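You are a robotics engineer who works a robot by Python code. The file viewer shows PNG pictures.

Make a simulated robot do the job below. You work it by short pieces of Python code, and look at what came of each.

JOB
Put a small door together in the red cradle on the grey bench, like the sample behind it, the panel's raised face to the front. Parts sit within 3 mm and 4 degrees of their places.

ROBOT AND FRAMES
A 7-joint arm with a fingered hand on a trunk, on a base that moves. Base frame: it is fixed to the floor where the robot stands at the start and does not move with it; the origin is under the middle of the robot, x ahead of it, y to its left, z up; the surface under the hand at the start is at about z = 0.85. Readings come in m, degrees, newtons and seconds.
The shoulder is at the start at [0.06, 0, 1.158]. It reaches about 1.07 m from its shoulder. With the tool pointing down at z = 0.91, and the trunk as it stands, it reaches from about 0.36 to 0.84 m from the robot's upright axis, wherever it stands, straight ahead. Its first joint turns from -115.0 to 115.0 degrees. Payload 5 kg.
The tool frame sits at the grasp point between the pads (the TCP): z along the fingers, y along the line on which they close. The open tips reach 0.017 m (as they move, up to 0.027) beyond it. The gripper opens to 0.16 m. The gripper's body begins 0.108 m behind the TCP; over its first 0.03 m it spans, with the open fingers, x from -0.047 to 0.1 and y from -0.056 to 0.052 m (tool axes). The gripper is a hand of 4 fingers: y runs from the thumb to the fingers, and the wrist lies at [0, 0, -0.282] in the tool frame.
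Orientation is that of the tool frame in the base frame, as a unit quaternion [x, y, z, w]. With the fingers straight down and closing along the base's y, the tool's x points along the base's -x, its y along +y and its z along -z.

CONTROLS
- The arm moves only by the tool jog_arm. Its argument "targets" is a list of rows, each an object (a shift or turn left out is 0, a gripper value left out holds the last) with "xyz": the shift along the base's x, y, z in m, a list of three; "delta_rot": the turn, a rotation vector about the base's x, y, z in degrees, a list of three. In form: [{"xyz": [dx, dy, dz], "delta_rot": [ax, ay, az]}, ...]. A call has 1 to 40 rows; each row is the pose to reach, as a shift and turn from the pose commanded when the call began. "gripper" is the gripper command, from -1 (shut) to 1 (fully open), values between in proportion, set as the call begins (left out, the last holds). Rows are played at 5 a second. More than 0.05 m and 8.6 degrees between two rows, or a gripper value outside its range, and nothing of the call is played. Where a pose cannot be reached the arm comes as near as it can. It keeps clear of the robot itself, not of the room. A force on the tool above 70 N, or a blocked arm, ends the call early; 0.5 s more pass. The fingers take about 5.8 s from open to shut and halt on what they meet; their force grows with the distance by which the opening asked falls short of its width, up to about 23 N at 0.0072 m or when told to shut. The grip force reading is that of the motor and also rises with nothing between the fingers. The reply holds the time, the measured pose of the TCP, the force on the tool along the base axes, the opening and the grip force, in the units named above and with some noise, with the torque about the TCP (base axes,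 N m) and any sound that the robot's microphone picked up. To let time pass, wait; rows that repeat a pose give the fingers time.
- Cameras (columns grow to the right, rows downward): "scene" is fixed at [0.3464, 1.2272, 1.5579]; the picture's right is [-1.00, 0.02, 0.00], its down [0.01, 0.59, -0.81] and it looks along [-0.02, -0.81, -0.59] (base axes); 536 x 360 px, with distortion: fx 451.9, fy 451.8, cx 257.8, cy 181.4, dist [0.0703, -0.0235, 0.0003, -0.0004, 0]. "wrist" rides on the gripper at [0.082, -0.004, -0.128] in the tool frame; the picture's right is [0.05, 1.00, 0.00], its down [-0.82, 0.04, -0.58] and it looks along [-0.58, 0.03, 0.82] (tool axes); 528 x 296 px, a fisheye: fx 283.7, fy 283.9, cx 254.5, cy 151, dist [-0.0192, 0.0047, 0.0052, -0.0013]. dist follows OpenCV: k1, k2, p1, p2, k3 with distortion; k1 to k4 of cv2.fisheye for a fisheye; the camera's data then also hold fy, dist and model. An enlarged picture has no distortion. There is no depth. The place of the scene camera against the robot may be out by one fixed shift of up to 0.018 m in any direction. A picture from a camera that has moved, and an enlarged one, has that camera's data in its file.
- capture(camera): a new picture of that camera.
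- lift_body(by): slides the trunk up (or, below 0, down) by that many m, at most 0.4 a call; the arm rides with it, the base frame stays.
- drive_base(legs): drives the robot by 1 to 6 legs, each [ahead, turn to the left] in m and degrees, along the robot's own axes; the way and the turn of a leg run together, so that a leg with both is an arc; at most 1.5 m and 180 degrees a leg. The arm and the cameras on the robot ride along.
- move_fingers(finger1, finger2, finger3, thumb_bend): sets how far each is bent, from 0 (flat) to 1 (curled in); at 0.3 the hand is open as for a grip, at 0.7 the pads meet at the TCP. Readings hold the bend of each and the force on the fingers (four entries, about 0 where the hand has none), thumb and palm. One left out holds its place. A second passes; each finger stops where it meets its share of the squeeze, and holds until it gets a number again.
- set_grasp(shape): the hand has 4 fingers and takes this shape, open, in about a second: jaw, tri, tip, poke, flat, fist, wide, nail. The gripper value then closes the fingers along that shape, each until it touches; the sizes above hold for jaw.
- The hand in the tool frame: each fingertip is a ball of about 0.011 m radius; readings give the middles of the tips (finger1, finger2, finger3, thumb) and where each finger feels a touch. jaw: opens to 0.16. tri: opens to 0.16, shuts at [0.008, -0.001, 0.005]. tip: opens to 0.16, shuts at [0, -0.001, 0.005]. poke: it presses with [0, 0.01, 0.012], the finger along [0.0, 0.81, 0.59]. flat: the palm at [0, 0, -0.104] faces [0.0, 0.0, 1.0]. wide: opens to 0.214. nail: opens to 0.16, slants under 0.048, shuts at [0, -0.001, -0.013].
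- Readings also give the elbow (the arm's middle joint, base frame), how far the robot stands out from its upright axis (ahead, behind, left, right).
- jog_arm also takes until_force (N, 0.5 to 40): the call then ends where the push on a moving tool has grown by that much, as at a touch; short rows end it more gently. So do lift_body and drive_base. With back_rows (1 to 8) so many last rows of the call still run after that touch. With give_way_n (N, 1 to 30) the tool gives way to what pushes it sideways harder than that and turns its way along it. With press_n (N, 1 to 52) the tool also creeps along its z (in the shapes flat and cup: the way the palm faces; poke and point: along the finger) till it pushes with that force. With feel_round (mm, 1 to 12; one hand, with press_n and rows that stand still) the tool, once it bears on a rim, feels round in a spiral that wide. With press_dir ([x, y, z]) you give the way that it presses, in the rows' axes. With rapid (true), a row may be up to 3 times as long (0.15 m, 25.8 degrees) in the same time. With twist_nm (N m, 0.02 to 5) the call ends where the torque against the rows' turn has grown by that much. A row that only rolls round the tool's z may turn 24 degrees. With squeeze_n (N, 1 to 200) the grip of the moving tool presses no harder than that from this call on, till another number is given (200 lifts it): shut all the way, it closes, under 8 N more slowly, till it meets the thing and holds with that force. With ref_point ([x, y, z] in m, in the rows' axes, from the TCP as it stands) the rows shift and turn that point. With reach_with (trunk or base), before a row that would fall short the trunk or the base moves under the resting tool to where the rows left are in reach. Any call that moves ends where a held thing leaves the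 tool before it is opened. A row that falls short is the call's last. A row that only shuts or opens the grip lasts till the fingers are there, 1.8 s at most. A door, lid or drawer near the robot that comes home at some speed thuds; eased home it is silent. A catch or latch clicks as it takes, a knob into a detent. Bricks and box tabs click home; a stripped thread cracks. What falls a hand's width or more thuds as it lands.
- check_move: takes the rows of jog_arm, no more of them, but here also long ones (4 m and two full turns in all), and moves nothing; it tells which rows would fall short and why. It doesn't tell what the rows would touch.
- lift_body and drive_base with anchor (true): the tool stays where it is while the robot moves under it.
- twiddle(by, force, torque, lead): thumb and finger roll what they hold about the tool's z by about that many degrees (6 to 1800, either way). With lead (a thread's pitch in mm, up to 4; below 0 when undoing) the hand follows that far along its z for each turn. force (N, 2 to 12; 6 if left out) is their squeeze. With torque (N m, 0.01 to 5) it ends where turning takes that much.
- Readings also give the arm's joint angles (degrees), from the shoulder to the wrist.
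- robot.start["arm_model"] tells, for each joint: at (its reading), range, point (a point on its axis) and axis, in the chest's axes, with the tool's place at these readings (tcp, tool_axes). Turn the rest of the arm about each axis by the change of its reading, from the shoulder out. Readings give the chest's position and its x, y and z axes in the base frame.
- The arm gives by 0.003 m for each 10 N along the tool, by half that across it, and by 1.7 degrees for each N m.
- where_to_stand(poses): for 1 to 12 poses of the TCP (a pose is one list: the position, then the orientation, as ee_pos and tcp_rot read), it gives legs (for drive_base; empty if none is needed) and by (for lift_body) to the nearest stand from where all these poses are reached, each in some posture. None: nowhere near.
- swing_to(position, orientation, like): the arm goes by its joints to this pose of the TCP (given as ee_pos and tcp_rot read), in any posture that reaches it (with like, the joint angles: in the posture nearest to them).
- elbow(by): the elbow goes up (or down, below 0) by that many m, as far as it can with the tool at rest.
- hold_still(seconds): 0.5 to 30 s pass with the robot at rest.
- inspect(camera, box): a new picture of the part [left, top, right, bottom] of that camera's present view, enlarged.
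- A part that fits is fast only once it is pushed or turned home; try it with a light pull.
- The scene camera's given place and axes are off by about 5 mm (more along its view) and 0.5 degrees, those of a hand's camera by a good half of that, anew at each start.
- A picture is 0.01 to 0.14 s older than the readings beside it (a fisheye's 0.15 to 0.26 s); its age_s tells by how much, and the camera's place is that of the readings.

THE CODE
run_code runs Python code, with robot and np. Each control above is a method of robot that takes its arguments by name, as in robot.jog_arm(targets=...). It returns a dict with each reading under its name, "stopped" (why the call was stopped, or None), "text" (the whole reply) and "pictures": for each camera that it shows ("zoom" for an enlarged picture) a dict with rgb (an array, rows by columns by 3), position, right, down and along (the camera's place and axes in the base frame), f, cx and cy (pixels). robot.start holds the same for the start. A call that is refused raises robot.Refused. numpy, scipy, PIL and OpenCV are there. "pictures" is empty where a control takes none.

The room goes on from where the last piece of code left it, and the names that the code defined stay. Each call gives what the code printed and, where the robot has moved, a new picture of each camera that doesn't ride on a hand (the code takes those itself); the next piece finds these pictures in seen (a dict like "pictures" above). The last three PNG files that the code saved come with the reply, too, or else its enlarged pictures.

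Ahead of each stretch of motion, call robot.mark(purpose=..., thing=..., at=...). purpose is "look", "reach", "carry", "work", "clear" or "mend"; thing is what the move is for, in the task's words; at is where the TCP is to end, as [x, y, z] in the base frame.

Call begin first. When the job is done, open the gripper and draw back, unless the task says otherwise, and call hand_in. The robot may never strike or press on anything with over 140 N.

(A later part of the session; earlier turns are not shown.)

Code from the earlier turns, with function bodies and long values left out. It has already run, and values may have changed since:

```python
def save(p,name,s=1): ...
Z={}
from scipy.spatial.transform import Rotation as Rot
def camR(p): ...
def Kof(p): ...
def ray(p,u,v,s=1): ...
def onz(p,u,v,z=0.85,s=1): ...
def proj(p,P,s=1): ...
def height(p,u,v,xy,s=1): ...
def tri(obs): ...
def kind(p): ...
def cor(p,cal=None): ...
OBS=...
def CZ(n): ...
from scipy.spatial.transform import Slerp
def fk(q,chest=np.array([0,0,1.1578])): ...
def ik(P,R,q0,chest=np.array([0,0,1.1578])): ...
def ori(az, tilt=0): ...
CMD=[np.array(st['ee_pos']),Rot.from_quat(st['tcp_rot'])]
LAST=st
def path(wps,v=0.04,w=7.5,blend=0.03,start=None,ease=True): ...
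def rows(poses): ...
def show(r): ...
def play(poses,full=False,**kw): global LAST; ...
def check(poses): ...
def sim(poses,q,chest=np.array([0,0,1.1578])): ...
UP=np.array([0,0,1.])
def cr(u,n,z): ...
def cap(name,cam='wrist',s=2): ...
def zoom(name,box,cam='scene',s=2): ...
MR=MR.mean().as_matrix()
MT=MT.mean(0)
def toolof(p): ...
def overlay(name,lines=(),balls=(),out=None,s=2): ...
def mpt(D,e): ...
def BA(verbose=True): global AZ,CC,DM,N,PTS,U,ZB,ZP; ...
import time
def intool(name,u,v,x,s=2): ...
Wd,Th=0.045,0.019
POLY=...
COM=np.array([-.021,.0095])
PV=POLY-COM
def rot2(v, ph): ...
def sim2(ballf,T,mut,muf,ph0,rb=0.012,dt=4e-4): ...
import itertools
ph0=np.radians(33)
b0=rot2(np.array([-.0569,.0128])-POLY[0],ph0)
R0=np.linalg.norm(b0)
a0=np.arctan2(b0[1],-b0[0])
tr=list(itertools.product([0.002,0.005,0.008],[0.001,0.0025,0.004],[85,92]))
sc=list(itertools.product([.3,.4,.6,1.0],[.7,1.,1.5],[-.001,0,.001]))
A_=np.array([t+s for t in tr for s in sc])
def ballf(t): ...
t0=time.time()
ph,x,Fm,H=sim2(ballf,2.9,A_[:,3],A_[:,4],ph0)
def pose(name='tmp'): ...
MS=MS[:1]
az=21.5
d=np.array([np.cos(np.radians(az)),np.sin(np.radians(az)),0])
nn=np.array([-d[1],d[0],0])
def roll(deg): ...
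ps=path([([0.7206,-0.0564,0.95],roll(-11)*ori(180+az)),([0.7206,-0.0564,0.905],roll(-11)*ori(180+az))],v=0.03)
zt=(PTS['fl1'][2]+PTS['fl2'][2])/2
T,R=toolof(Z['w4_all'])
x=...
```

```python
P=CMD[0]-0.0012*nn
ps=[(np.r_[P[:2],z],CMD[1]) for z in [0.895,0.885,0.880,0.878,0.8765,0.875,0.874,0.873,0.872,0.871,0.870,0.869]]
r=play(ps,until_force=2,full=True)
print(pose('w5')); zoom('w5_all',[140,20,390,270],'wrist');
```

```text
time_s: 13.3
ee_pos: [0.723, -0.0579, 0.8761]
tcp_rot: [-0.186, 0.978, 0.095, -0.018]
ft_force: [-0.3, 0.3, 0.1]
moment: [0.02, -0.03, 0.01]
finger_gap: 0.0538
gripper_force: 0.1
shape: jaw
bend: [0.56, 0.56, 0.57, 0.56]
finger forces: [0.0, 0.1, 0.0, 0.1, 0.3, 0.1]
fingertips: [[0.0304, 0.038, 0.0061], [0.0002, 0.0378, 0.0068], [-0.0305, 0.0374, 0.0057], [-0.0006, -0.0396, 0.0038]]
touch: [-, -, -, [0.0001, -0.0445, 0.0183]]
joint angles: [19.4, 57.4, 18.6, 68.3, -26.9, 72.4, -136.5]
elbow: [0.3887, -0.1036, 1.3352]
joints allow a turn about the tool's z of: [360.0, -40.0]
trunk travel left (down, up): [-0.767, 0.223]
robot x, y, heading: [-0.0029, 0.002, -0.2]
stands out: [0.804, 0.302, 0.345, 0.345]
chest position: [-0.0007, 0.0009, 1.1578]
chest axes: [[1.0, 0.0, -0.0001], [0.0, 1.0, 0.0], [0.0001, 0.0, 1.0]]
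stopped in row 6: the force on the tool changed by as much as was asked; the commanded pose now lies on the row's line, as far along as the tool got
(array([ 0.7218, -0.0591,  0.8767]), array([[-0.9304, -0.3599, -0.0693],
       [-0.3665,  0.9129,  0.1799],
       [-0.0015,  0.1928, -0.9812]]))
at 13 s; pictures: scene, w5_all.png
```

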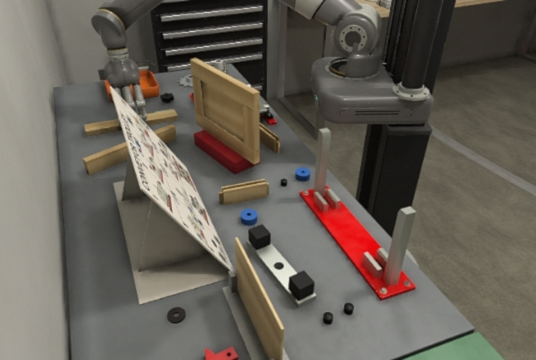

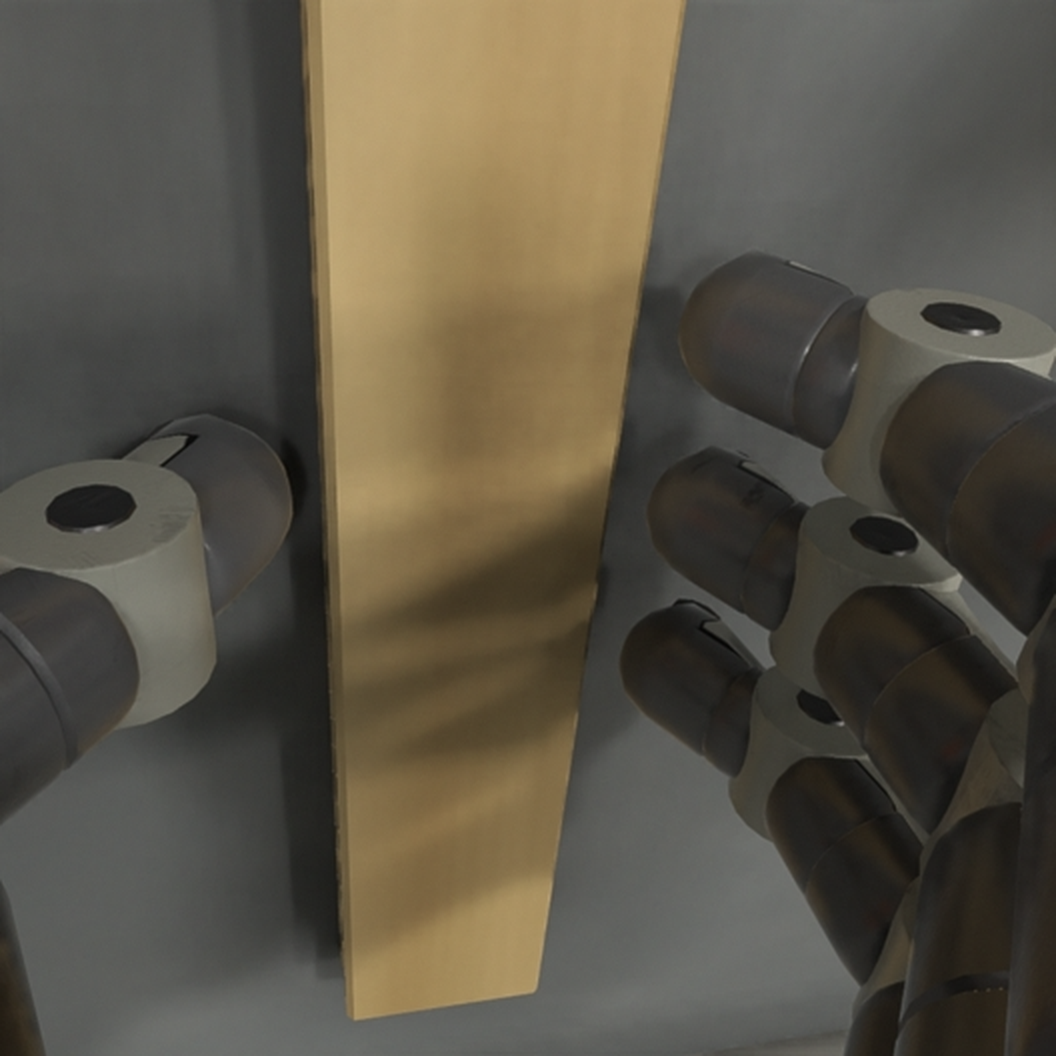

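```python
for nm,pts in (('w4_all',[(299,2),(339,917),(598,2),(503,895)]),('w5_all',[(320,2),(356,1021),(679,2),(535,994)])):
  for u,v in pts:
    x=onz(CZ(nm),u,v,0.8693,2); print(nm,np.dot(x-T,d).round(4),np.dot(x-T,nn).round(4))
T5,R5=toolof(Z['w5_all']); print('tcp',(T5-T)@d,(T5-T)@nn,'ee',(np.array(LAST['ee_pos'])-T)@d,(np.array(LAST['ee_pos'])-T)@nn)
ph0=np.radians(34); b0=rot2(np.array([-.057,.0158])-POLY[0],ph0); R0=np.linalg.norm(b0); a0=np.arctan2(b0[1],-b0[0]); print(b0,R0,np.degrees(a0))
tr=list(itertools.product([0.003,0.006],[0.001,0.0025],[85,90]))
A_=np.array([t+s for t in tr for s in sc])
ph,x,Fm,H=sim2(ballf,2.9,A_[:,3],A_[:,4],ph0)
for i,t in enumerate(tr):
    s_=slice(i*len(sc),(i+1)*len(sc)); ok=(ph[s_]>70)&(ph[s_]<108); print(t,ok.reshape(4,9).sum(1),'ph',np.percentile(ph[s_][ok],[0,50,100]).round(0) if ok.any() else '','F',Fm[s_].max().round(1))
```

```text
w4_all -0.0639 -0.0203
w4_all 0.1405 -0.0203
w4_all -0.0652 0.0221
w4_all 0.1405 0.0222
w5_all -0.0677 -0.0223
w5_all 0.1398 -0.0215
w5_all -0.0689 0.02
w5_all 0.1399 0.021
tcp -0.00010852197912140216 -0.003012540783478174 ee 0.001449368350390223 -0.0023746939632901982
[-0.0376  0.0444] 0.05818625267191555 49.75603376858287
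(0.003, 0.001, 85) [3 9 9 9] ph [79. 90. 90.] F 2.0
(0.003, 0.001, 90) [3 9 9 9] ph [86. 90. 90.] F 1.7
(0.003, 0.0025, 85) [3 9 9 9] ph [78. 81. 82.] F 5.0
(0.003, 0.0025, 90) [3 9 9 9] ph [85. 88. 88.] F 4.7
(0.006, 0.001, 85) [3 9 9 9] ph [81. 90. 90.] F 3.1
(0.006, 0.001, 90) [3 9 9 9] ph [ 89.  91. 100.] F 2.7
(0.006, 0.0025, 85) [3 9 9 9] ph [79. 85. 86.] F 5.1
(0.006, 0.0025, 90) [3 9 9 9] ph [87. 91. 91.] F 5.2
at 13 s; pictures: none, as the robot has not moved
```

```python
RES=[]
def play(poses,full=False,**kw):
    global LAST
    p0=CMD[0].copy(); r0=CMD[1]; r=robot.jog_arm(targets=rows(poses),**kw); LAST=r
    pic=robot.capture(camera='wrist')['pictures']['wrist']; Tp,Rp=toolof(pic); meas=(Tp+np.array(r['ee_pos']))/2
    Rm=Rot.concatenate([Rot.from_matrix(Rp),Rot.from_quat(r['tcp_rot'])]).mean()
    s=r['stopped']
    if s and "row's line" in s:
        pts=[(p0,r0)]+list(poses); best=None
        for (a,ra),(b,rb) in zip(pts,pts[1:]):
            e=b-a; t=np.clip((meas-a)@e/max(e@e,1e-12),0,1); x=a+t*e
            if best is None or np.linalg.norm(x-meas)<best[0]: best=(np.linalg.norm(x-meas),x,Slerp([0,1],Rot.concatenate([ra,rb]))(t))
        CMD[0],CMD[1]=best[1],best[2]
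    elif s or 'press_n' in kw or 'give_way_n' in kw: CMD[0]=meas;CMD[1]=Rm; RES.clear(); print('CMD reset')
    else: CMD[0],CMD[1]=np.array(poses[-1][0],float),poses[-1][1]
    e=np.r_[(meas-CMD[0])*1000,(CMD[1].inv()*Rm).as_rotvec(degrees=True)]; RES.append(e)
    print(r['text']) if full else show(r)
    if 'heard' in r['text'] and not full: print([l for l in r['text'].split('\n') if 'heard' in l])
    print('cmd',CMD[0],'meas-cmd',e.round(2))
    return r
def bycmd(p):
    p=dict(p); R=CMD[1].as_matrix(); p['position']=CMD[0]+R@MT; p['right'],p['down'],p['along']=(R@MR).T; p['bycmd']=True; return p
def zoom(name,box,cam='scene',s=2):
    p=robot.inspect(camera=cam,box=[int(round(b)) for b in box])['pictures']['zoom']
    if cam=='wrist': p=bycmd(p)
    Z[name]=p; save(p,name+'.png',s); return p
def cap(name,cam='wrist',s=2):
    p=robot.capture(camera=cam)['pictures'][cam]
    if cam=='wrist': p=bycmd(p)
    Z[name]=p; save(p,name+'.png',s); return p
CMD[0]=np.r_[P[:2],0.8764]; CMD[1]=roll(-11)*ori(180+az)
PA=np.array([0.7206,-0.0564,0.8739]); RA=roll(-7.0)*ori(180+az)
r=play([(PA,RA)])
r=play([(PA,RA)],gripper=-1,squeeze_n=4,full=True)
zoom('w6_all',[140,20,390,270],'wrist');
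```

```text
{'stopped': None, 'time_s': 14.0, 'ee_pos': [0.7216, -0.0566, 0.8745], 'tcp_rot': [-0.186, 0.981, 0.061, -0.01], 'ft_force': [-0.7, 0.2, -0.1], 'moment': [0.03, -0.02, 0.02], 'finger_gap': 0.0538, 'gripper_force': 0.2, 'bend': [0.56, 0.56, 0.57, 0.56], 'finger forces': [0.0, 0.0, 0.0, 0.0, 0.0, 0.0], 'fingertips': [[0.0304, 0.038, 0.0061], [0.0002, 0.0378, 0.0068], [-0.0305, 0.0374, 0.0057], [-0.0006, -0.0396, 0.0038]], 'joint angles': [17.5, 55.5, 17.0, 71.7, -27.9, 67.8, -132.1], 'elbow': [0.3896, -0.0891, 1.3467], 'chest position': [0.0002, -0.0001, 1.1578]}
cmd [ 0.7206 -0.0564  0.8739] meas-cmd [ 0.52 -0.67  0.94 -0.03 -0.16  0.02]
time_s: 15.2
ee_pos: [0.7215, -0.0563, 0.8748]
tcp_rot: [-0.186, 0.981, 0.061, -0.01]
ft_force: [0.4, 0.9, 0.5]
mean force: [-0.17, 0.36, 0.46]
moment: [0.03, 0.01, -0.01]
finger_gap: 0.0418
gripper_force: 3.9
shape: jaw
bend: [0.6, 0.6, 0.6, 0.59]
finger forces: [1.3, 1.6, 1.2, 0.0, 3.6, 0.1]
fingertips: [[0.0298, 0.0313, 0.0069], [0.0006, 0.0305, 0.0057], [-0.0296, 0.0318, 0.0063], [0.0002, -0.0341, 0.0036]]
touch: [[0.03, 0.0216, 0.0074], [0.0005, 0.0227, 0.0077], [-0.0308, 0.022, 0.0072], [0.0, -0.0233, 0.0053]]
joint angles: [17.5, 55.5, 17.1, 71.6, -27.9, 67.9, -132.1]
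elbow: [0.3896, -0.0891, 1.3467]
joints allow a turn about the tool's z of: [360.0, -50.0]
trunk travel left (down, up): [-0.767, 0.223]
robot x, y, heading: [-0.0029, 0.002, -0.2]
stands out: [0.793, 0.302, 0.345, 0.345]
chest position: [0.0, 0.0004, 1.1578]
chest axes: [[1.0, 0.0, 0.0], [0.0, 1.0, -0.0001], [0.0, 0.0001, 1.0]]
cmd [ 0.7206 -0.0564  0.8739] meas-cmd [ 0.4  -0.32  1.23 -0.03 -0.16  0.02]
at 15 s; pictures: scene, w6_all.png
```

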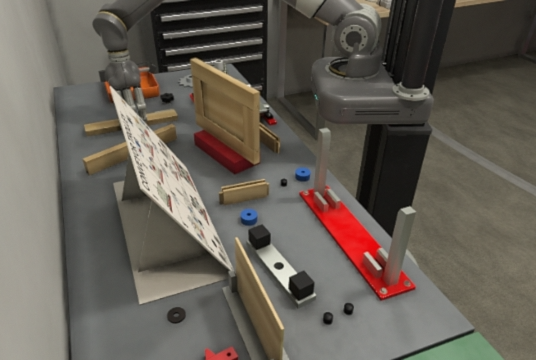

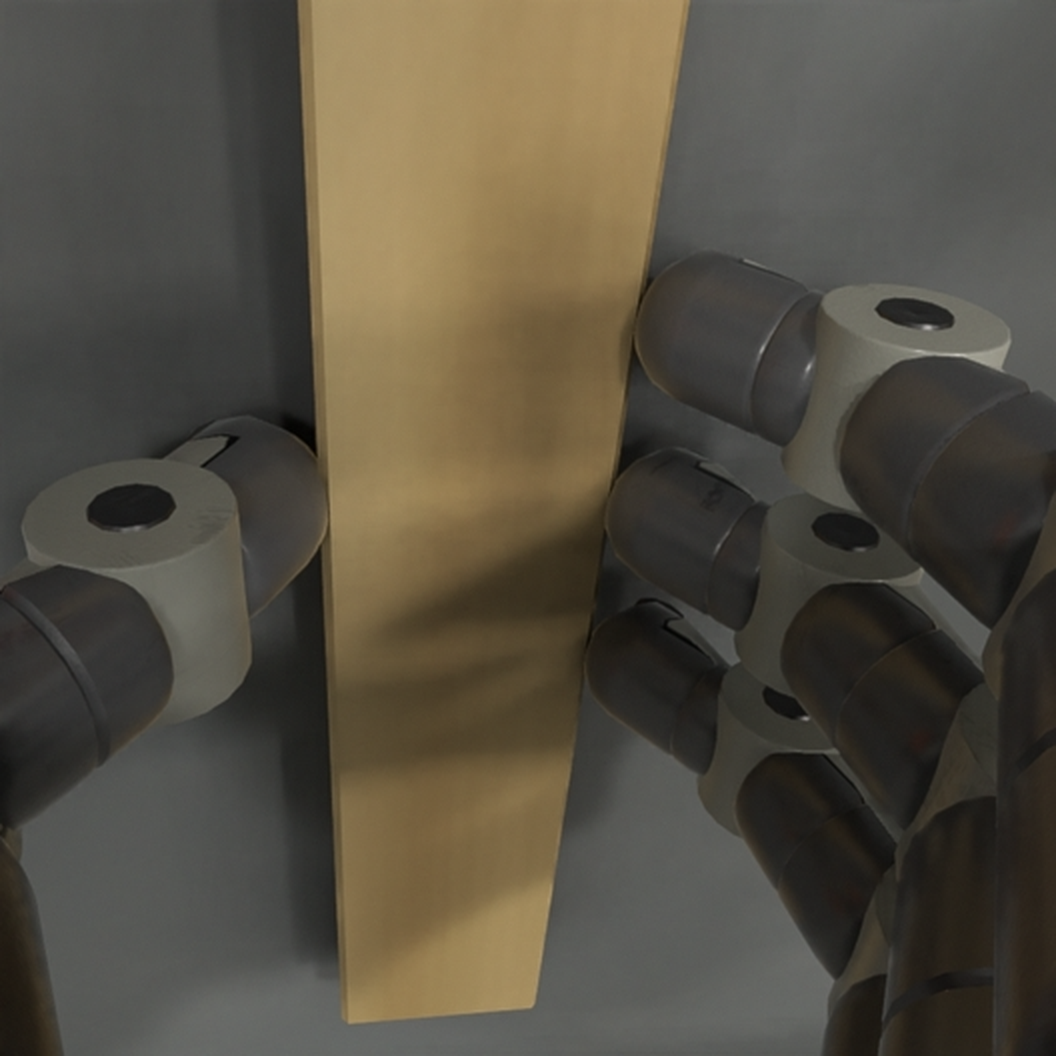

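```python
PIV=np.r_[(PA+0.022*nn)[:2],0.8503]
angs=[2,6,11,16,21,26,30,32]
ps=[(PIV+roll(a).apply(PA-PIV)-UP*0.0003*a/32,roll(a)*RA) for a in angs]; check(ps)
r=play(ps,full=True)
zoom('w7_all',[140,20,390,270],'wrist'); zoom('z7',[70,95,160,155]); zoom('z7b',[50,0,230,170]);
```

```text
every row is in reach
fingertips at the last pose, as now bent (base frame): [[0.678, -0.029, 0.863], [0.706, -0.018, 0.863], [0.734, -0.007, 0.863], [0.727, -0.072, 0.892]]
time_s: 17.3
ee_pos: [0.7158, -0.0443, 0.882]
tcp_rot: [-0.181, 0.959, -0.213, 0.041]
ft_force: [-0.7, 1.4, 0.5]
moment: [0.02, 0.03, -0.01]
finger_gap: 0.0418
gripper_force: 4.0
shape: jaw
bend: [0.6, 0.6, 0.6, 0.59]
finger forces: [1.5, 1.5, 1.5, 0.0, 4.0, 0.1]
fingertips: [[0.0298, 0.0313, 0.0069], [0.0006, 0.0305, 0.0057], [-0.0296, 0.0318, 0.0063], [0.0002, -0.0341, 0.0036]]
touch: [[0.0304, 0.0208, 0.0068], [-0.0008, 0.0212, 0.0064], [-0.0297, 0.0213, 0.0075], [-0.0001, -0.0233, 0.005]]
joint angles: [-8.4, 47.5, -3.0, 88.1, -46.4, 49.6, -93.4]
elbow: [0.3676, 0.0448, 1.3917]
joints allow a turn about the tool's z of: [350.0, -90.0]
trunk travel left (down, up): [-0.767, 0.223]
robot x, y, heading: [-0.0029, 0.002, -0.2]
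stands out: [0.751, 0.302, 0.345, 0.345]
chest position: [0.0, 0.0004, 1.1578]
chest axes: [[1.0, 0.0, -0.0001], [0.0, 1.0, -0.0001], [0.0001, 0.0001, 1.0]]
cmd [ 0.7148 -0.0417  0.8817] meas-cmd [ 0.84 -1.87  0.74  0.02 -0.07  0.13]
at 17 s; pictures: scene, w7_all.png, z7.png, z7b.png
```

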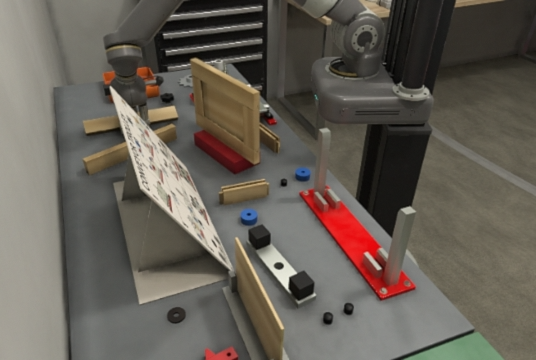

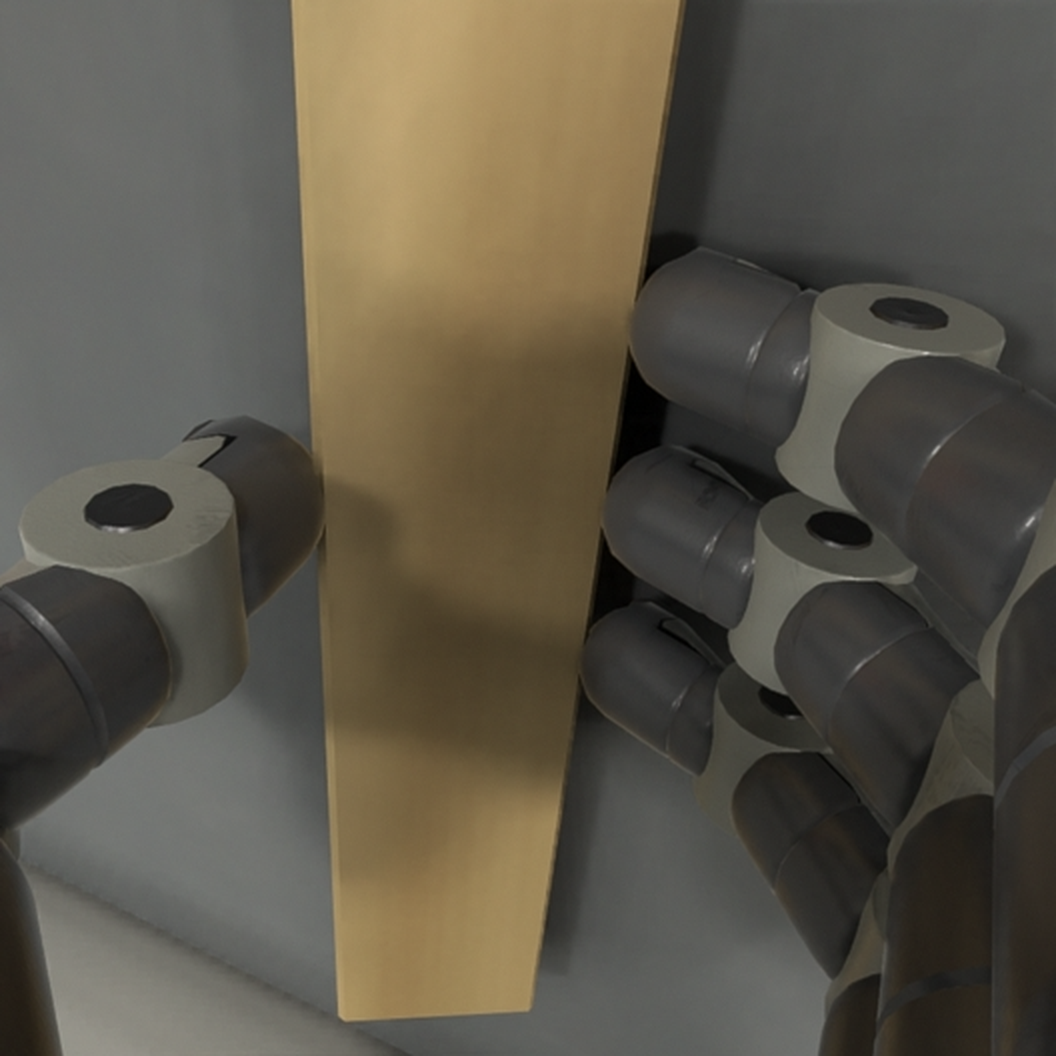

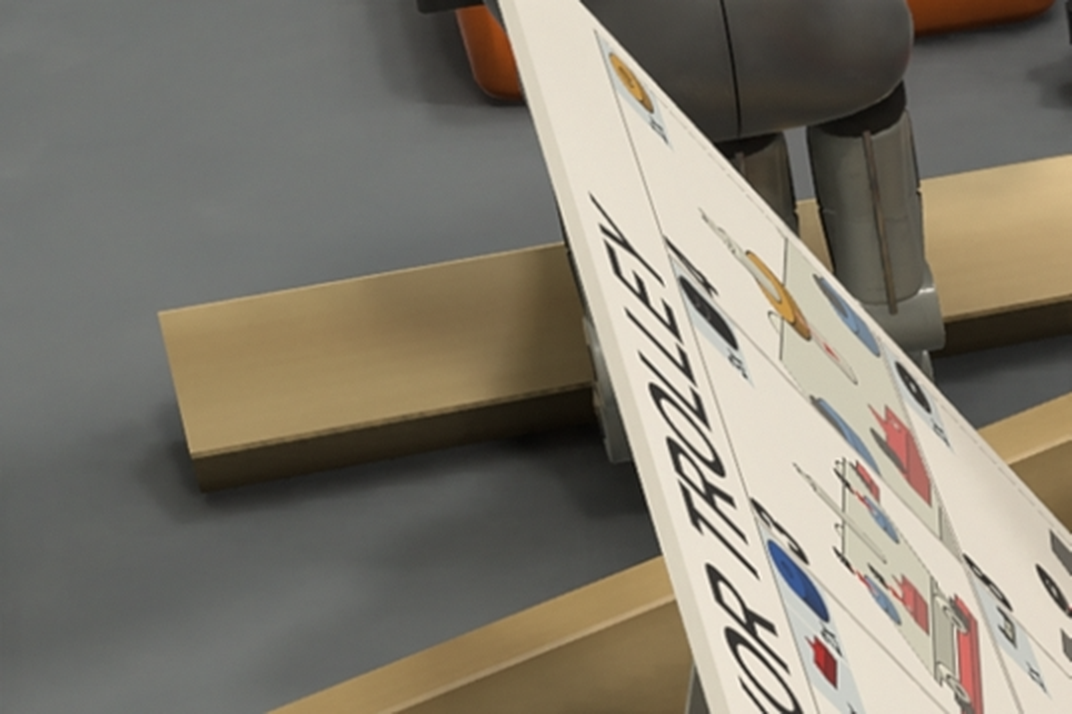

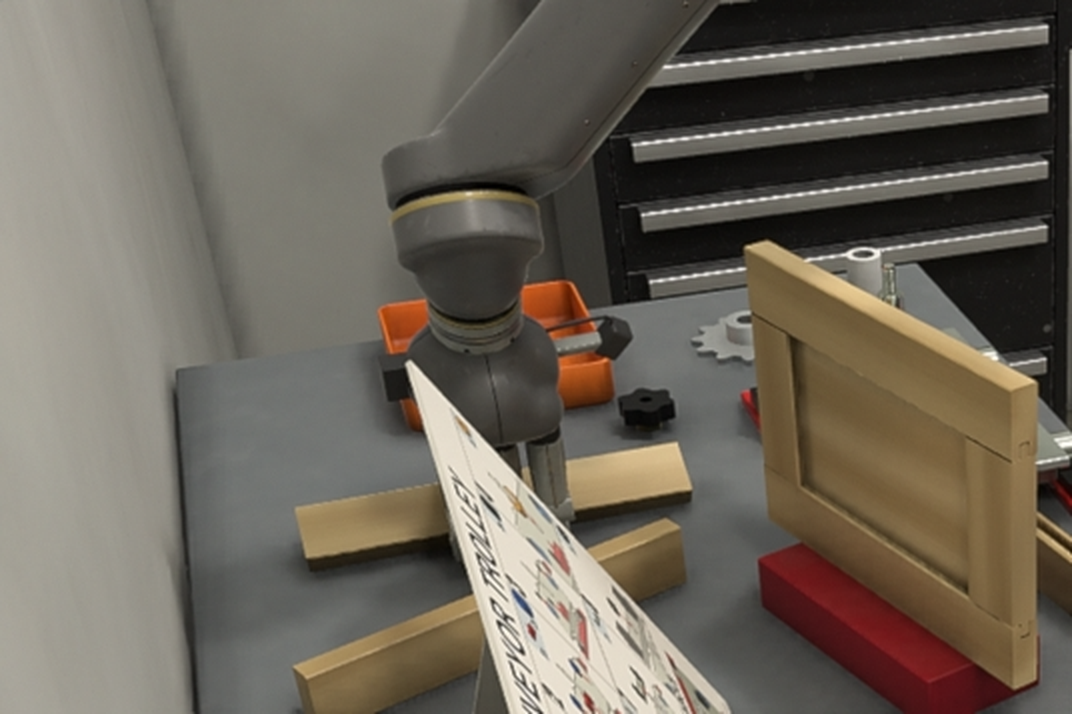

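```python
th0=CMD[0]+CMD[1].apply([0,-0.0345,0.004]); piv=np.r_[PIV[:2],0.8503]
b0=np.array([(th0-piv)@nn,(th0-piv)[2]]); R0=np.linalg.norm(b0); a0=np.arctan2(b0[1],-b0[0]); print(b0,R0,np.degrees(a0))
ps=[]
for f in [.05,.13,.23,.34,.45,.56,.67,.77,.86,.94,1]:
    a=a0+(np.radians(87)-a0)*f; R_=R0-0.002*f; b=np.array([-R_*np.cos(a)+0.0055*min(1,f*1.8),R_*np.sin(a)])-b0
    ps.append((CMD[0]+nn*b[0]+UP*b[1],CMD[1]))
r=robot.move_fingers(finger1=0.583,finger2=0.583,finger3=0.583); LAST=r; print(r['text'])
tz=r.get('touch'); print(tz)
if tz is not None and tz[3] is not None and not isinstance(tz[3],str):
    r=play(ps,full=True)
zoom('w8_all',[140,20,390,270],'wrist'); zoom('z8',[70,95,160,155]);
```

```text
[-0.0391  0.0423] 0.05762911544404274 47.26303872916617
time_s: 18.1
ee_pos: [0.7158, -0.0443, 0.8817]
tcp_rot: [-0.182, 0.959, -0.212, 0.041]
ft_force: [-0.2, 0.0, 0.2]
mean force: [-0.16, -0.14, 0.14]
moment: [0.0, -0.02, -0.01]
finger_gap: 0.0598
gripper_force: 0.1
shape: fingers
bend: [0.58, 0.59, 0.58, 0.59]
finger forces: [0.0, 0.0, 0.1, 0.0, 0.0, 0.0]
fingertips: [[0.0295, 0.034, 0.006], [-0.0002, 0.0333, 0.0072], [-0.0299, 0.0335, 0.0065], [0.0002, -0.0341, 0.0036]]
joint angles: [-8.4, 47.6, -3.0, 88.1, -46.4, 49.6, -93.4]
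elbow: [0.3676, 0.0448, 1.3917]
trunk travel left (down, up): [-0.767, 0.223]
robot x, y, heading: [-0.0029, 0.002, -0.2]
stands out: [0.751, 0.302, 0.345, 0.345]
chest position: [0.0, 0.0004, 1.1578]
chest axes: [[1.0, 0.0, -0.0001], [0.0, 1.0, -0.0001], [0.0001, 0.0001, 1.0]]
None
at 18 s; pictures: scene, w8_all.png, z8.png
```

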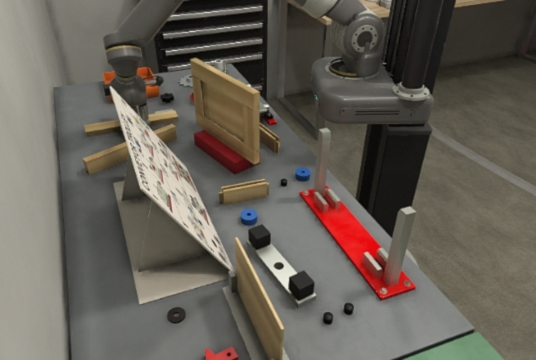

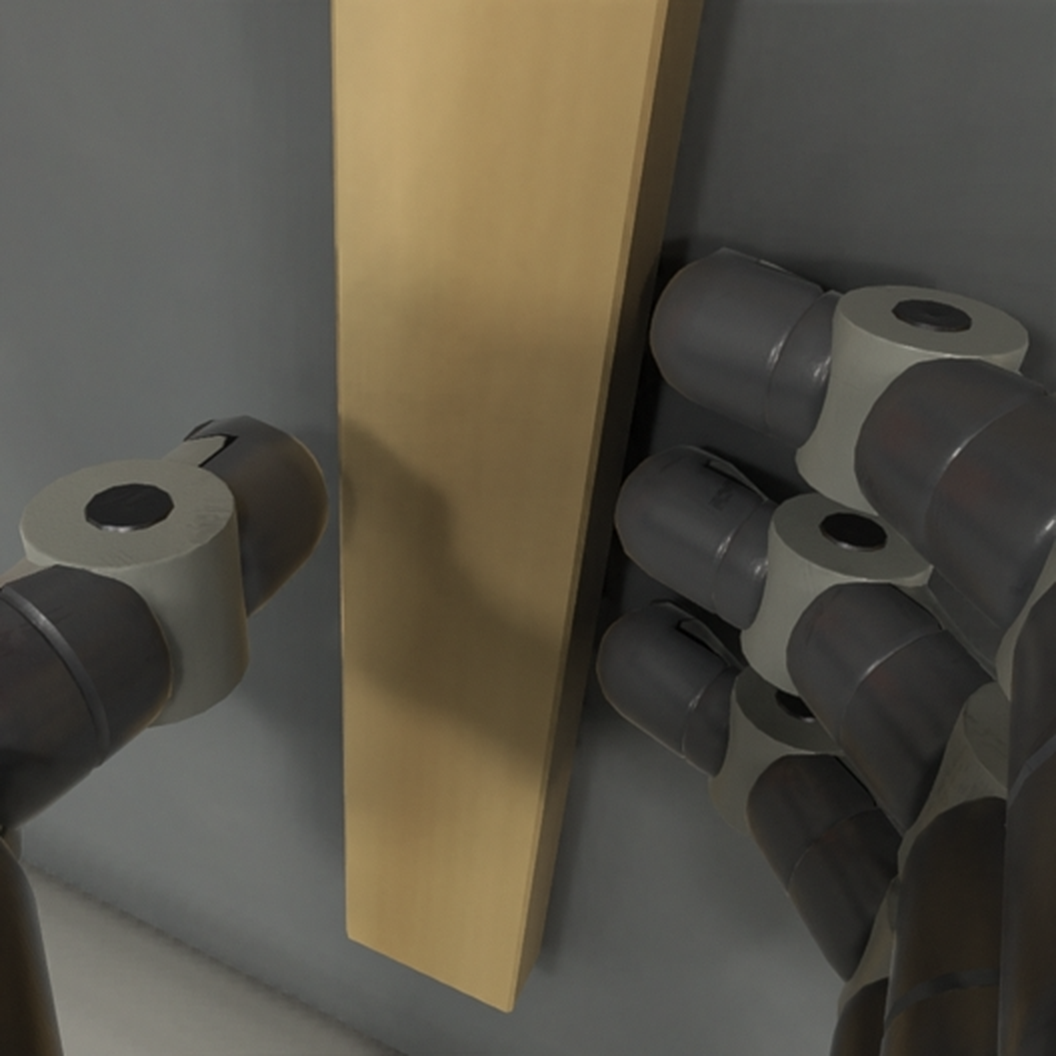

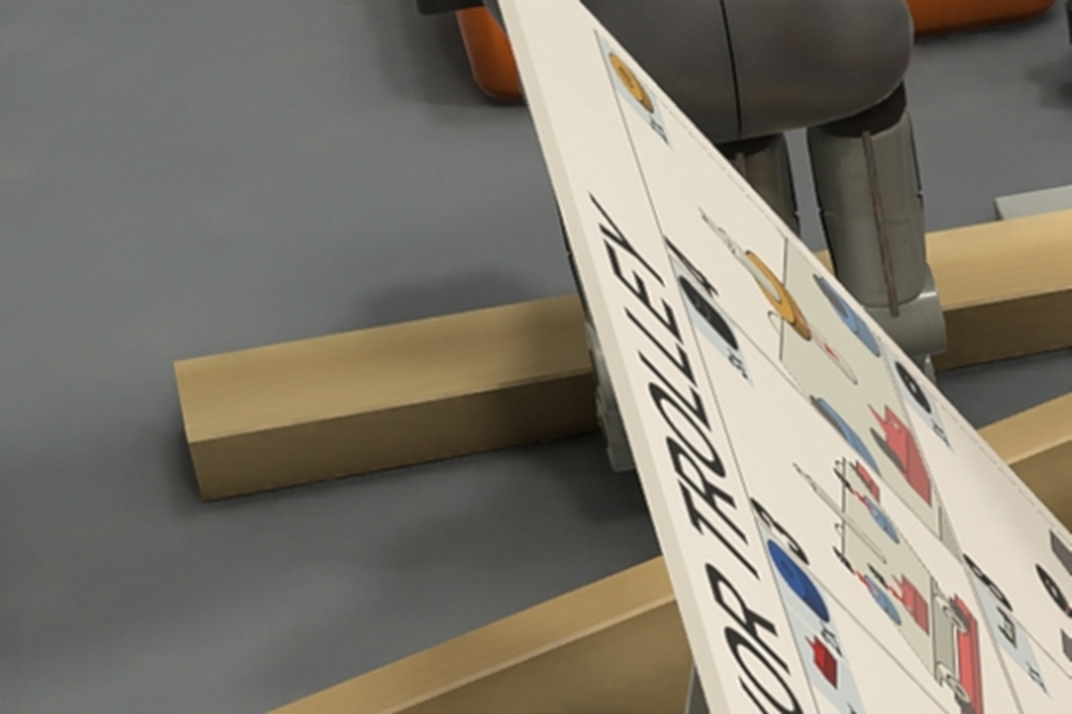

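```python
def sim3(handf,T,mut,muf,x0,dt=4e-4,creep=0.003):
    n=len(mut); m=.13; I=m*(Wd**2+Th**2)/12; ph=np.zeros(n); x=rot2(COM-POLY[0],ph)+np.c_[x0,0*x0]; v=np.zeros((n,2)); om=np.zeros(n)
    tv=[0,1,2,3,4,13]; st_=np.zeros((n,len(tv))); sb=np.zeros((n,3)); c=6.; Fm=np.zeros(n); H=[]; off=np.zeros((n,2)); offv=off.copy(); ii=np.arange(n)
    groups=[(0,[3,4,5,6],.012,4000.),(0,[10,11,12,13],.012,4000.),(1,[0,1,2,3],.0102,8000.)]
    nx=handf(0)
    for it in range(int(T/dt)):
        cu=nx; nx=handf((it+1)*dt); w=(nx[2]-cu[2])/dt
        r=rot2(PV[tv][None],ph[:,None]); pv=v[:,None]+om[:,None,None]*np.stack([r[...,1],-r[...,0]],-1); pen=-(x[:,None,1]+r[...,1])
        fn=np.where(pen>0,np.maximum(0,2e4*pen-3*c*pv[...,1]),0); st_=np.clip(st_-1e4*pv[...,0]*dt,-mut[:,None]*fn,mut[:,None]*fn); ft=np.clip(st_-c*pv[...,0],-mut[:,None]*fn,mut[:,None]*fn)
        F=np.stack([ft.sum(1),fn.sum(1)-m*9.81],-1); M=(r[...,1]*ft-r[...,0]*fn).sum(1); Fh=np.zeros((n,2))
        for gi,(bi,g,rb,k) in enumerate(groups):
            B=cu[bi]+off; Bv=(nx[bi]-cu[bi])/dt+offv; b=rot2(B-x,-ph)
            A=PV[g]; E=PV[(np.array(g)+1)%14]-A; tt=np.clip(((b[:,None]-A)*E).sum(-1)/(E*E).sum(-1),0,1); Cp=A+tt[...,None]*E; dd=np.linalg.norm(Cp-b[:,None],axis=-1); j=dd.argmin(1)
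            rr=rot2(Cp[ii,j],ph); d_=dd[ii,j]; q=x+rr-B; nr=q/d_[:,None]; tg=np.stack([-nr[:,1],nr[:,0]],-1); rv=v+om[:,None]*np.stack([rr[:,1],-rr[:,0]],-1)-Bv-w[:,None]*np.stack([q[:,1],-q[:,0]],-1)
            f=np.where(d_<rb,np.maximum(0,k*(rb-d_)-c*(rv*nr).sum(1)),0); vt=(rv*tg).sum(1)
            sb[:,gi]=np.clip((sb[:,gi]-k*vt*dt)/(1+k*creep*dt/(f+1e-3)),-muf*f,muf*f); f2=np.clip(sb[:,gi]-c*vt,-muf*f,muf*f)
            Fb=f[:,None]*nr+f2[:,None]*tg; F+=Fb; Fh-=Fb; M+=rr[:,1]*Fb[:,0]-rr[:,0]*Fb[:,1]; Fm=np.maximum(Fm,f)
        Fh[:,1]+=1e4*(np.maximum(0,.015-cu[0][:,1]-off[:,1])+np.maximum(0,.0115-cu[1][:,1]-off[:,1]))
        offv=(Fh*[1.8e-4,2.8e-4]-off)/0.04; off=off+offv*dt
        v+=F/m*dt; om+=M/I*dt; x+=v*dt; ph=ph+om*dt
        if it%500==0: H.append(np.c_[np.degrees(ph),x[:,0],Fh])
    return np.degrees(ph),x,Fm,np.array(H)
def flip(t,dl,pre,press,drag,phi1,aend,shr):
    # thumb and finger centres about the pivot; t: 0-.5 engage, .5-2.7 roll with the hand, 2.7-4.1 thumb arc
    e=np.clip(t/.4,0,1); f=np.clip((t-.5)/2.2,0,1); g=np.clip((t-2.7)/1.4,0,1); o=0*dl
    th=np.stack([-.056+pre-(1-e)*.003,o+.0153-press+(1-e)*.003],-1); fi=np.stack([-dl,.0292-press+(1-e)*.003],-1)
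    a=np.radians(phi1)*f; th=rot2(th,a); fi=rot2(fi,a)
    R0=np.linalg.norm(th,axis=-1); a0=np.arctan2(th[:,1],-th[:,0]); aa=a0+(np.radians(aend)-a0)*g; R_=R0-shr*g
    sh=np.stack([-R_*np.cos(aa)+drag*f,R_*np.sin(aa)],-1)-th
    return th+sh,fi+sh,a
tr=list(itertools.product([-.002,.001,.004],[.0015,.003],[.0012,.0025],[0.,.003],[55.],[88.],[0.]))
sc=list(itertools.product([.2,.35,.7],[.6,1.1],[-.001,.001],[-.001,.001]))
A_=np.array([t+s for t in tr for s in sc])
def handf(t):
    a,b,c=flip(t,*A_[:,:7].T); e=np.c_[0*A_[:,9],A_[:,9]]; return a+e,b+e,c
t0=time.time(); ph,x,Fm,H=sim3(handf,4.5,A_[:,7],A_[:,8],A_[:,10]); print(time.time()-t0)
for i,t in enumerate(tr):
    s_=slice(i*len(sc),(i+1)*len(sc)); ok=(ph[s_]>70)&(ph[s_]<108); print(t[:4],ok.reshape(6,4).sum(1),'ph',np.percentile(ph[s_][ok],[0,50,100]).round(0) if ok.any() else '','F',Fm[s_].max().round(1),'over',(ph[s_]>=108).sum())
```

```text
11.714803218841553
(-0.002, 0.0015, 0.0012, 0.0) [2 2 2 4 4 4] ph [72. 79. 94.] F 5.8 over 0
(-0.002, 0.0015, 0.0012, 0.003) [2 2 2 4 4 4] ph [74. 83. 90.] F 6.0 over 0
(-0.002, 0.0015, 0.0025, 0.0) [4 4 4 4 4 4] ph [72. 86. 90.] F 8.9 over 0
(-0.002, 0.0015, 0.0025, 0.003) [4 4 4 4 4 4] ph [77. 87. 90.] F 7.7 over 0
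(-0.002, 0.003, 0.0012, 0.0) [1 0 2 4 4 4] ph [70. 78. 79.] F 10.0 over 0
(-0.002, 0.003, 0.0012, 0.003) [0 1 2 4 4 4] ph [73. 81. 82.] F 9.0 over 0
(-0.002, 0.003, 0.0025, 0.0) [2 4 4 4 4 4] ph [71. 78. 81.] F 10.3 over 0
(-0.002, 0.003, 0.0025, 0.003) [2 2 4 4 4 4] ph [74. 82. 84.] F 9.0 over 0
(0.001, 0.0015, 0.0012, 0.0) [2 2 2 4 4 4] ph [71. 79. 91.] F 6.1 over 0
(0.001, 0.0015, 0.0012, 0.003) [2 2 2 4 4 4] ph [74. 83. 90.] F 6.3 over 0
(0.001, 0.0015, 0.0025, 0.0) [4 4 4 4 4 4] ph [71. 86. 91.] F 9.2 over 0
(0.001, 0.0015, 0.0025, 0.003) [4 4 4 4 4 4] ph [77. 87. 90.] F 7.9 over 0
(0.001, 0.003, 0.0012, 0.0) [0 0 2 4 4 4] ph [73. 77. 78.] F 14.0 over 0
(0.001, 0.003, 0.0012, 0.003) [0 0 2 4 4 4] ph [78. 81. 82.] F 12.9 over 0
(0.001, 0.003, 0.0025, 0.0) [2 1 4 4 4 4] ph [71. 78. 81.] F 13.2 over 0
(0.001, 0.003, 0.0025, 0.003) [2 4 4 4 4 4] ph [71. 81. 84.] F 12.0 over 0
(0.004, 0.0015, 0.0012, 0.0) [1 0 2 2 4 4] ph [70. 78. 92.] F 11.3 over 0
(0.004, 0.0015, 0.0012, 0.003) [1 2 2 2 4 4] ph [72. 82. 90.] F 10.3 over 0
(0.004, 0.0015, 0.0025, 0.0) [1 2 4 4 4 4] ph [77. 90. 98.] F 11.0 over 0
(0.004, 0.0015, 0.0025, 0.003) [3 4 4 4 4 4] ph [72. 85. 90.] F 9.6 over 0
(0.004, 0.003, 0.0012, 0.0) [0 0 2 2 4 4] ph [72. 77. 78.] F 18.7 over 0
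(0.004, 0.003, 0.0012, 0.003) [0 0 2 2 4 4] ph [78. 80. 82.] F 17.3 over 0
(0.004, 0.003, 0.0025, 0.0) [0 0 4 4 4 4] ph [77. 77. 79.] F 17.2 over 0
(0.004, 0.003, 0.0025, 0.003) [1 1 4 4 4 4] ph [70. 81. 84.] F 15.7 over 0
at 18 s; pictures: none, as the robot has not moved
```

```python
for nm,pts in (('w6_all',[(312,2),(349,1024),(683,2),(531,1008)]),('w8_all',[(332,2),(348,937),(657,2),(507,1012)])):
  for u,v in pts:
    x=onz(CZ(nm),u,v,0.8693,2); print(nm,np.dot(x-PA,d).round(4),np.dot(x-PA,nn).round(4))
print(onz(CZ('z8'),202,501,ZB,2)@nn-onz(CZ('z_st3a'),204,494,ZB,2)@nn)
GAP=0.0337; THB=np.array([0,-(GAP/2+0.0128),0.004]); FIB=np.array([0,GAP/2+0.0108,0.0062])
def handpose(th,fi,piv):
    ang=np.degrees(np.arctan2(fi[1]-th[1],fi[0]-th[0])+np.arctan2(FIB[2]-THB[2],FIB[1]-THB[1]))
    R=roll(-ang)*ori(180+az); return piv+nn*th[0]+UP*th[1]-R.apply(THB),R
TH0=rot2(np.array([-.0545,.0128]),np.radians(2.7)); FI0=rot2(np.array([.001,.0267]),np.radians(2.7))
PIV2=np.r_[(PA+0.025*nn)[:2],0.8503]
P0,R0_=handpose(TH0,FI0,PIV2); print(P0,TH0,FI0)
ps=path([(CMD[0]+UP*0.012+nn*0.002,roll(-8)*CMD[1]),(P0+UP*0.022-nn*0.004,roll(6)*R0_),(P0+UP*0.005-nn*0.005,R0_)],v=0.01,w=6,blend=0.005)
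r=play(ps,gripper=-1+2*GAP/0.16,full=True)
zoom('w9_all',[140,20,390,270],'wrist');
```

```text
w6_all -0.0677 -0.0207
w6_all 0.1382 -0.0206
w6_all -0.0693 0.0216
w6_all 0.1379 0.0215
w8_all -0.0651 -0.0136
w8_all 0.1386 -0.016
w8_all -0.0693 0.0295
w8_all 0.1388 0.0268
0.0035043785791241677
[ 0.7209 -0.0573  0.8765] [-0.0538  0.0154] [0.0023 0.0266]
time_s: 20.4
ee_pos: [0.7237, -0.0621, 0.8819]
tcp_rot: [-0.184, 0.976, 0.114, -0.02]
ft_force: [0.0, -0.4, 0.3]
moment: [0.02, -0.03, 0.01]
finger_gap: 0.0347
gripper_force: 0.0
shape: jaw
bend: [0.62, 0.62, 0.61, 0.61]
finger forces: [0.0, 0.0, 0.1, 0.0, 0.0, 0.0]
fingertips: [[0.0308, 0.0268, 0.0051], [-0.0005, 0.0263, 0.0062], [-0.0286, 0.0278, 0.0054], [-0.0002, -0.0289, 0.0044]]
joint angles: [20.5, 58.2, 18.8, 66.2, -25.9, 75.3, -139.5]
elbow: [0.3913, -0.1121, 1.3289]
joints allow a turn about the tool's z of: [360.0, -40.0]
trunk travel left (down, up): [-0.767, 0.223]
robot x, y, heading: [-0.0029, 0.002, -0.2]
stands out: [0.81, 0.302, 0.345, 0.345]
chest position: [-0.0002, -0.0003, 1.1594]
chest axes: [[1.0, 0.0, 0.0], [0.0, 1.0, -0.0002], [0.0, 0.0002, 1.0]]
cmd [ 0.7228 -0.0619  0.8815] meas-cmd [ 0.67 -0.61  0.24  0.15 -0.26  0.04]
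at 20 s; pictures: scene, w9_all.png
```

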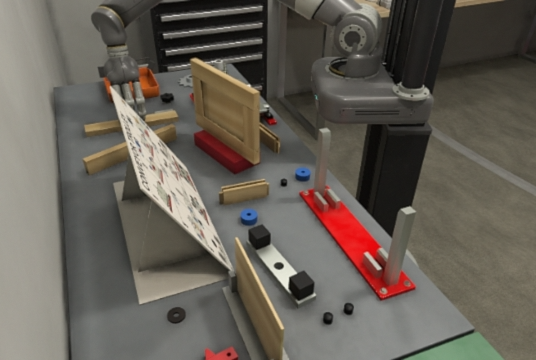

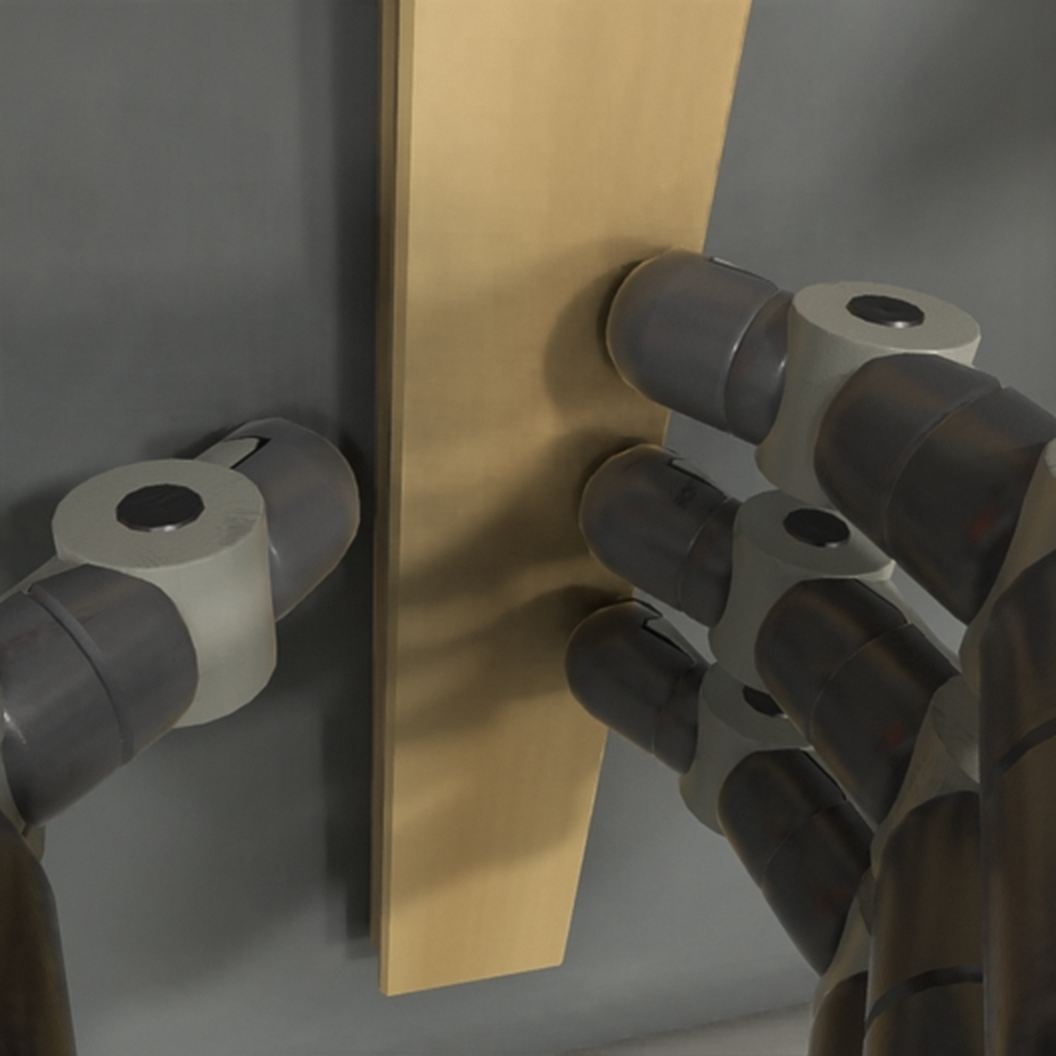

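```python
X=[onz(CZ('w9_all'),u,v,0.8693,2) for u,v in [(414,2),(391,996),(748,2),(560,966)]]
for x in X: print(np.dot(x-PA,d).round(4),np.dot(x-PA,nn).round(4))
lat=np.array([np.dot(x-PA,nn) for x in X]); near=(lat[0]+lat[2])/2; far=(lat[1]+lat[3])/2; mid=near+(far-near)*0.068/0.207
print('mid',mid,'yaw',np.degrees((far-near)/0.207))
```

```text
-0.0673 -0.0135
0.1389 -0.0154
-0.0684 0.0293
0.1397 0.0263
mid 0.007097880831569235 yaw -0.6682825984020575
at 20 s; pictures: none, as the robot has not moved
```

```python
PIV2=np.r_[(PA+0.0286*nn)[:2],0.8503]
az=20.85; d=np.array([np.cos(np.radians(az)),np.sin(np.radians(az)),0]); nn=np.array([-d[1],d[0],0])
P0,R0_=handpose(TH0,FI0,PIV2)
r=play([(P0+UP*0.004-nn*0.004,R0_),(P0+UP*0.0025-nn*0.0012,R0_),(P0,R0_)],full=True)
zoom('w10_all',[140,20,390,270],'wrist');
```

```text
time_s: 21.4
ee_pos: [0.7185, -0.055, 0.8813]
tcp_rot: [-0.18, 0.977, 0.116, -0.02]
ft_force: [1.0, -3.1, 9.8]
moment: [0.17, 0.26, 0.09]
finger_gap: 0.035
gripper_force: 0.0
shape: jaw
bend: [0.62, 0.63, 0.61, 0.61]
finger forces: [5.1, 4.6, 0.0, 0.1, 0.5, 0.1]
fingertips: [[0.0304, 0.0258, 0.0047], [-0.0003, 0.0264, 0.0049], [-0.0286, 0.0278, 0.0054], [-0.0002, -0.0297, 0.0034]]
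touch: [[0.0328, 0.0237, 0.0182], [0.0018, 0.0244, 0.0183], -, [0.0008, -0.0179, 0.008]]
joint angles: [20.3, 57.9, 19.0, 67.2, -25.4, 74.4, -138.3]
elbow: [0.3901, -0.1084, 1.3313]
joints allow a turn about the tool's z of: [360.0, -40.0]
trunk travel left (down, up): [-0.767, 0.223]
robot x, y, heading: [-0.0029, 0.002, -0.2]
stands out: [0.807, 0.302, 0.345, 0.345]
chest position: [-0.0007, -0.0007, 1.1595]
chest axes: [[1.0, -0.0002, 0.0005], [0.0002, 1.0, 0.0002], [-0.0005, -0.0002, 1.0]]
cmd [ 0.7194 -0.054   0.8765] meas-cmd [-0.45 -1.63  4.39 -0.02 -0.22 -0.03]
at 21 s; pictures: scene, w10_all.png
```

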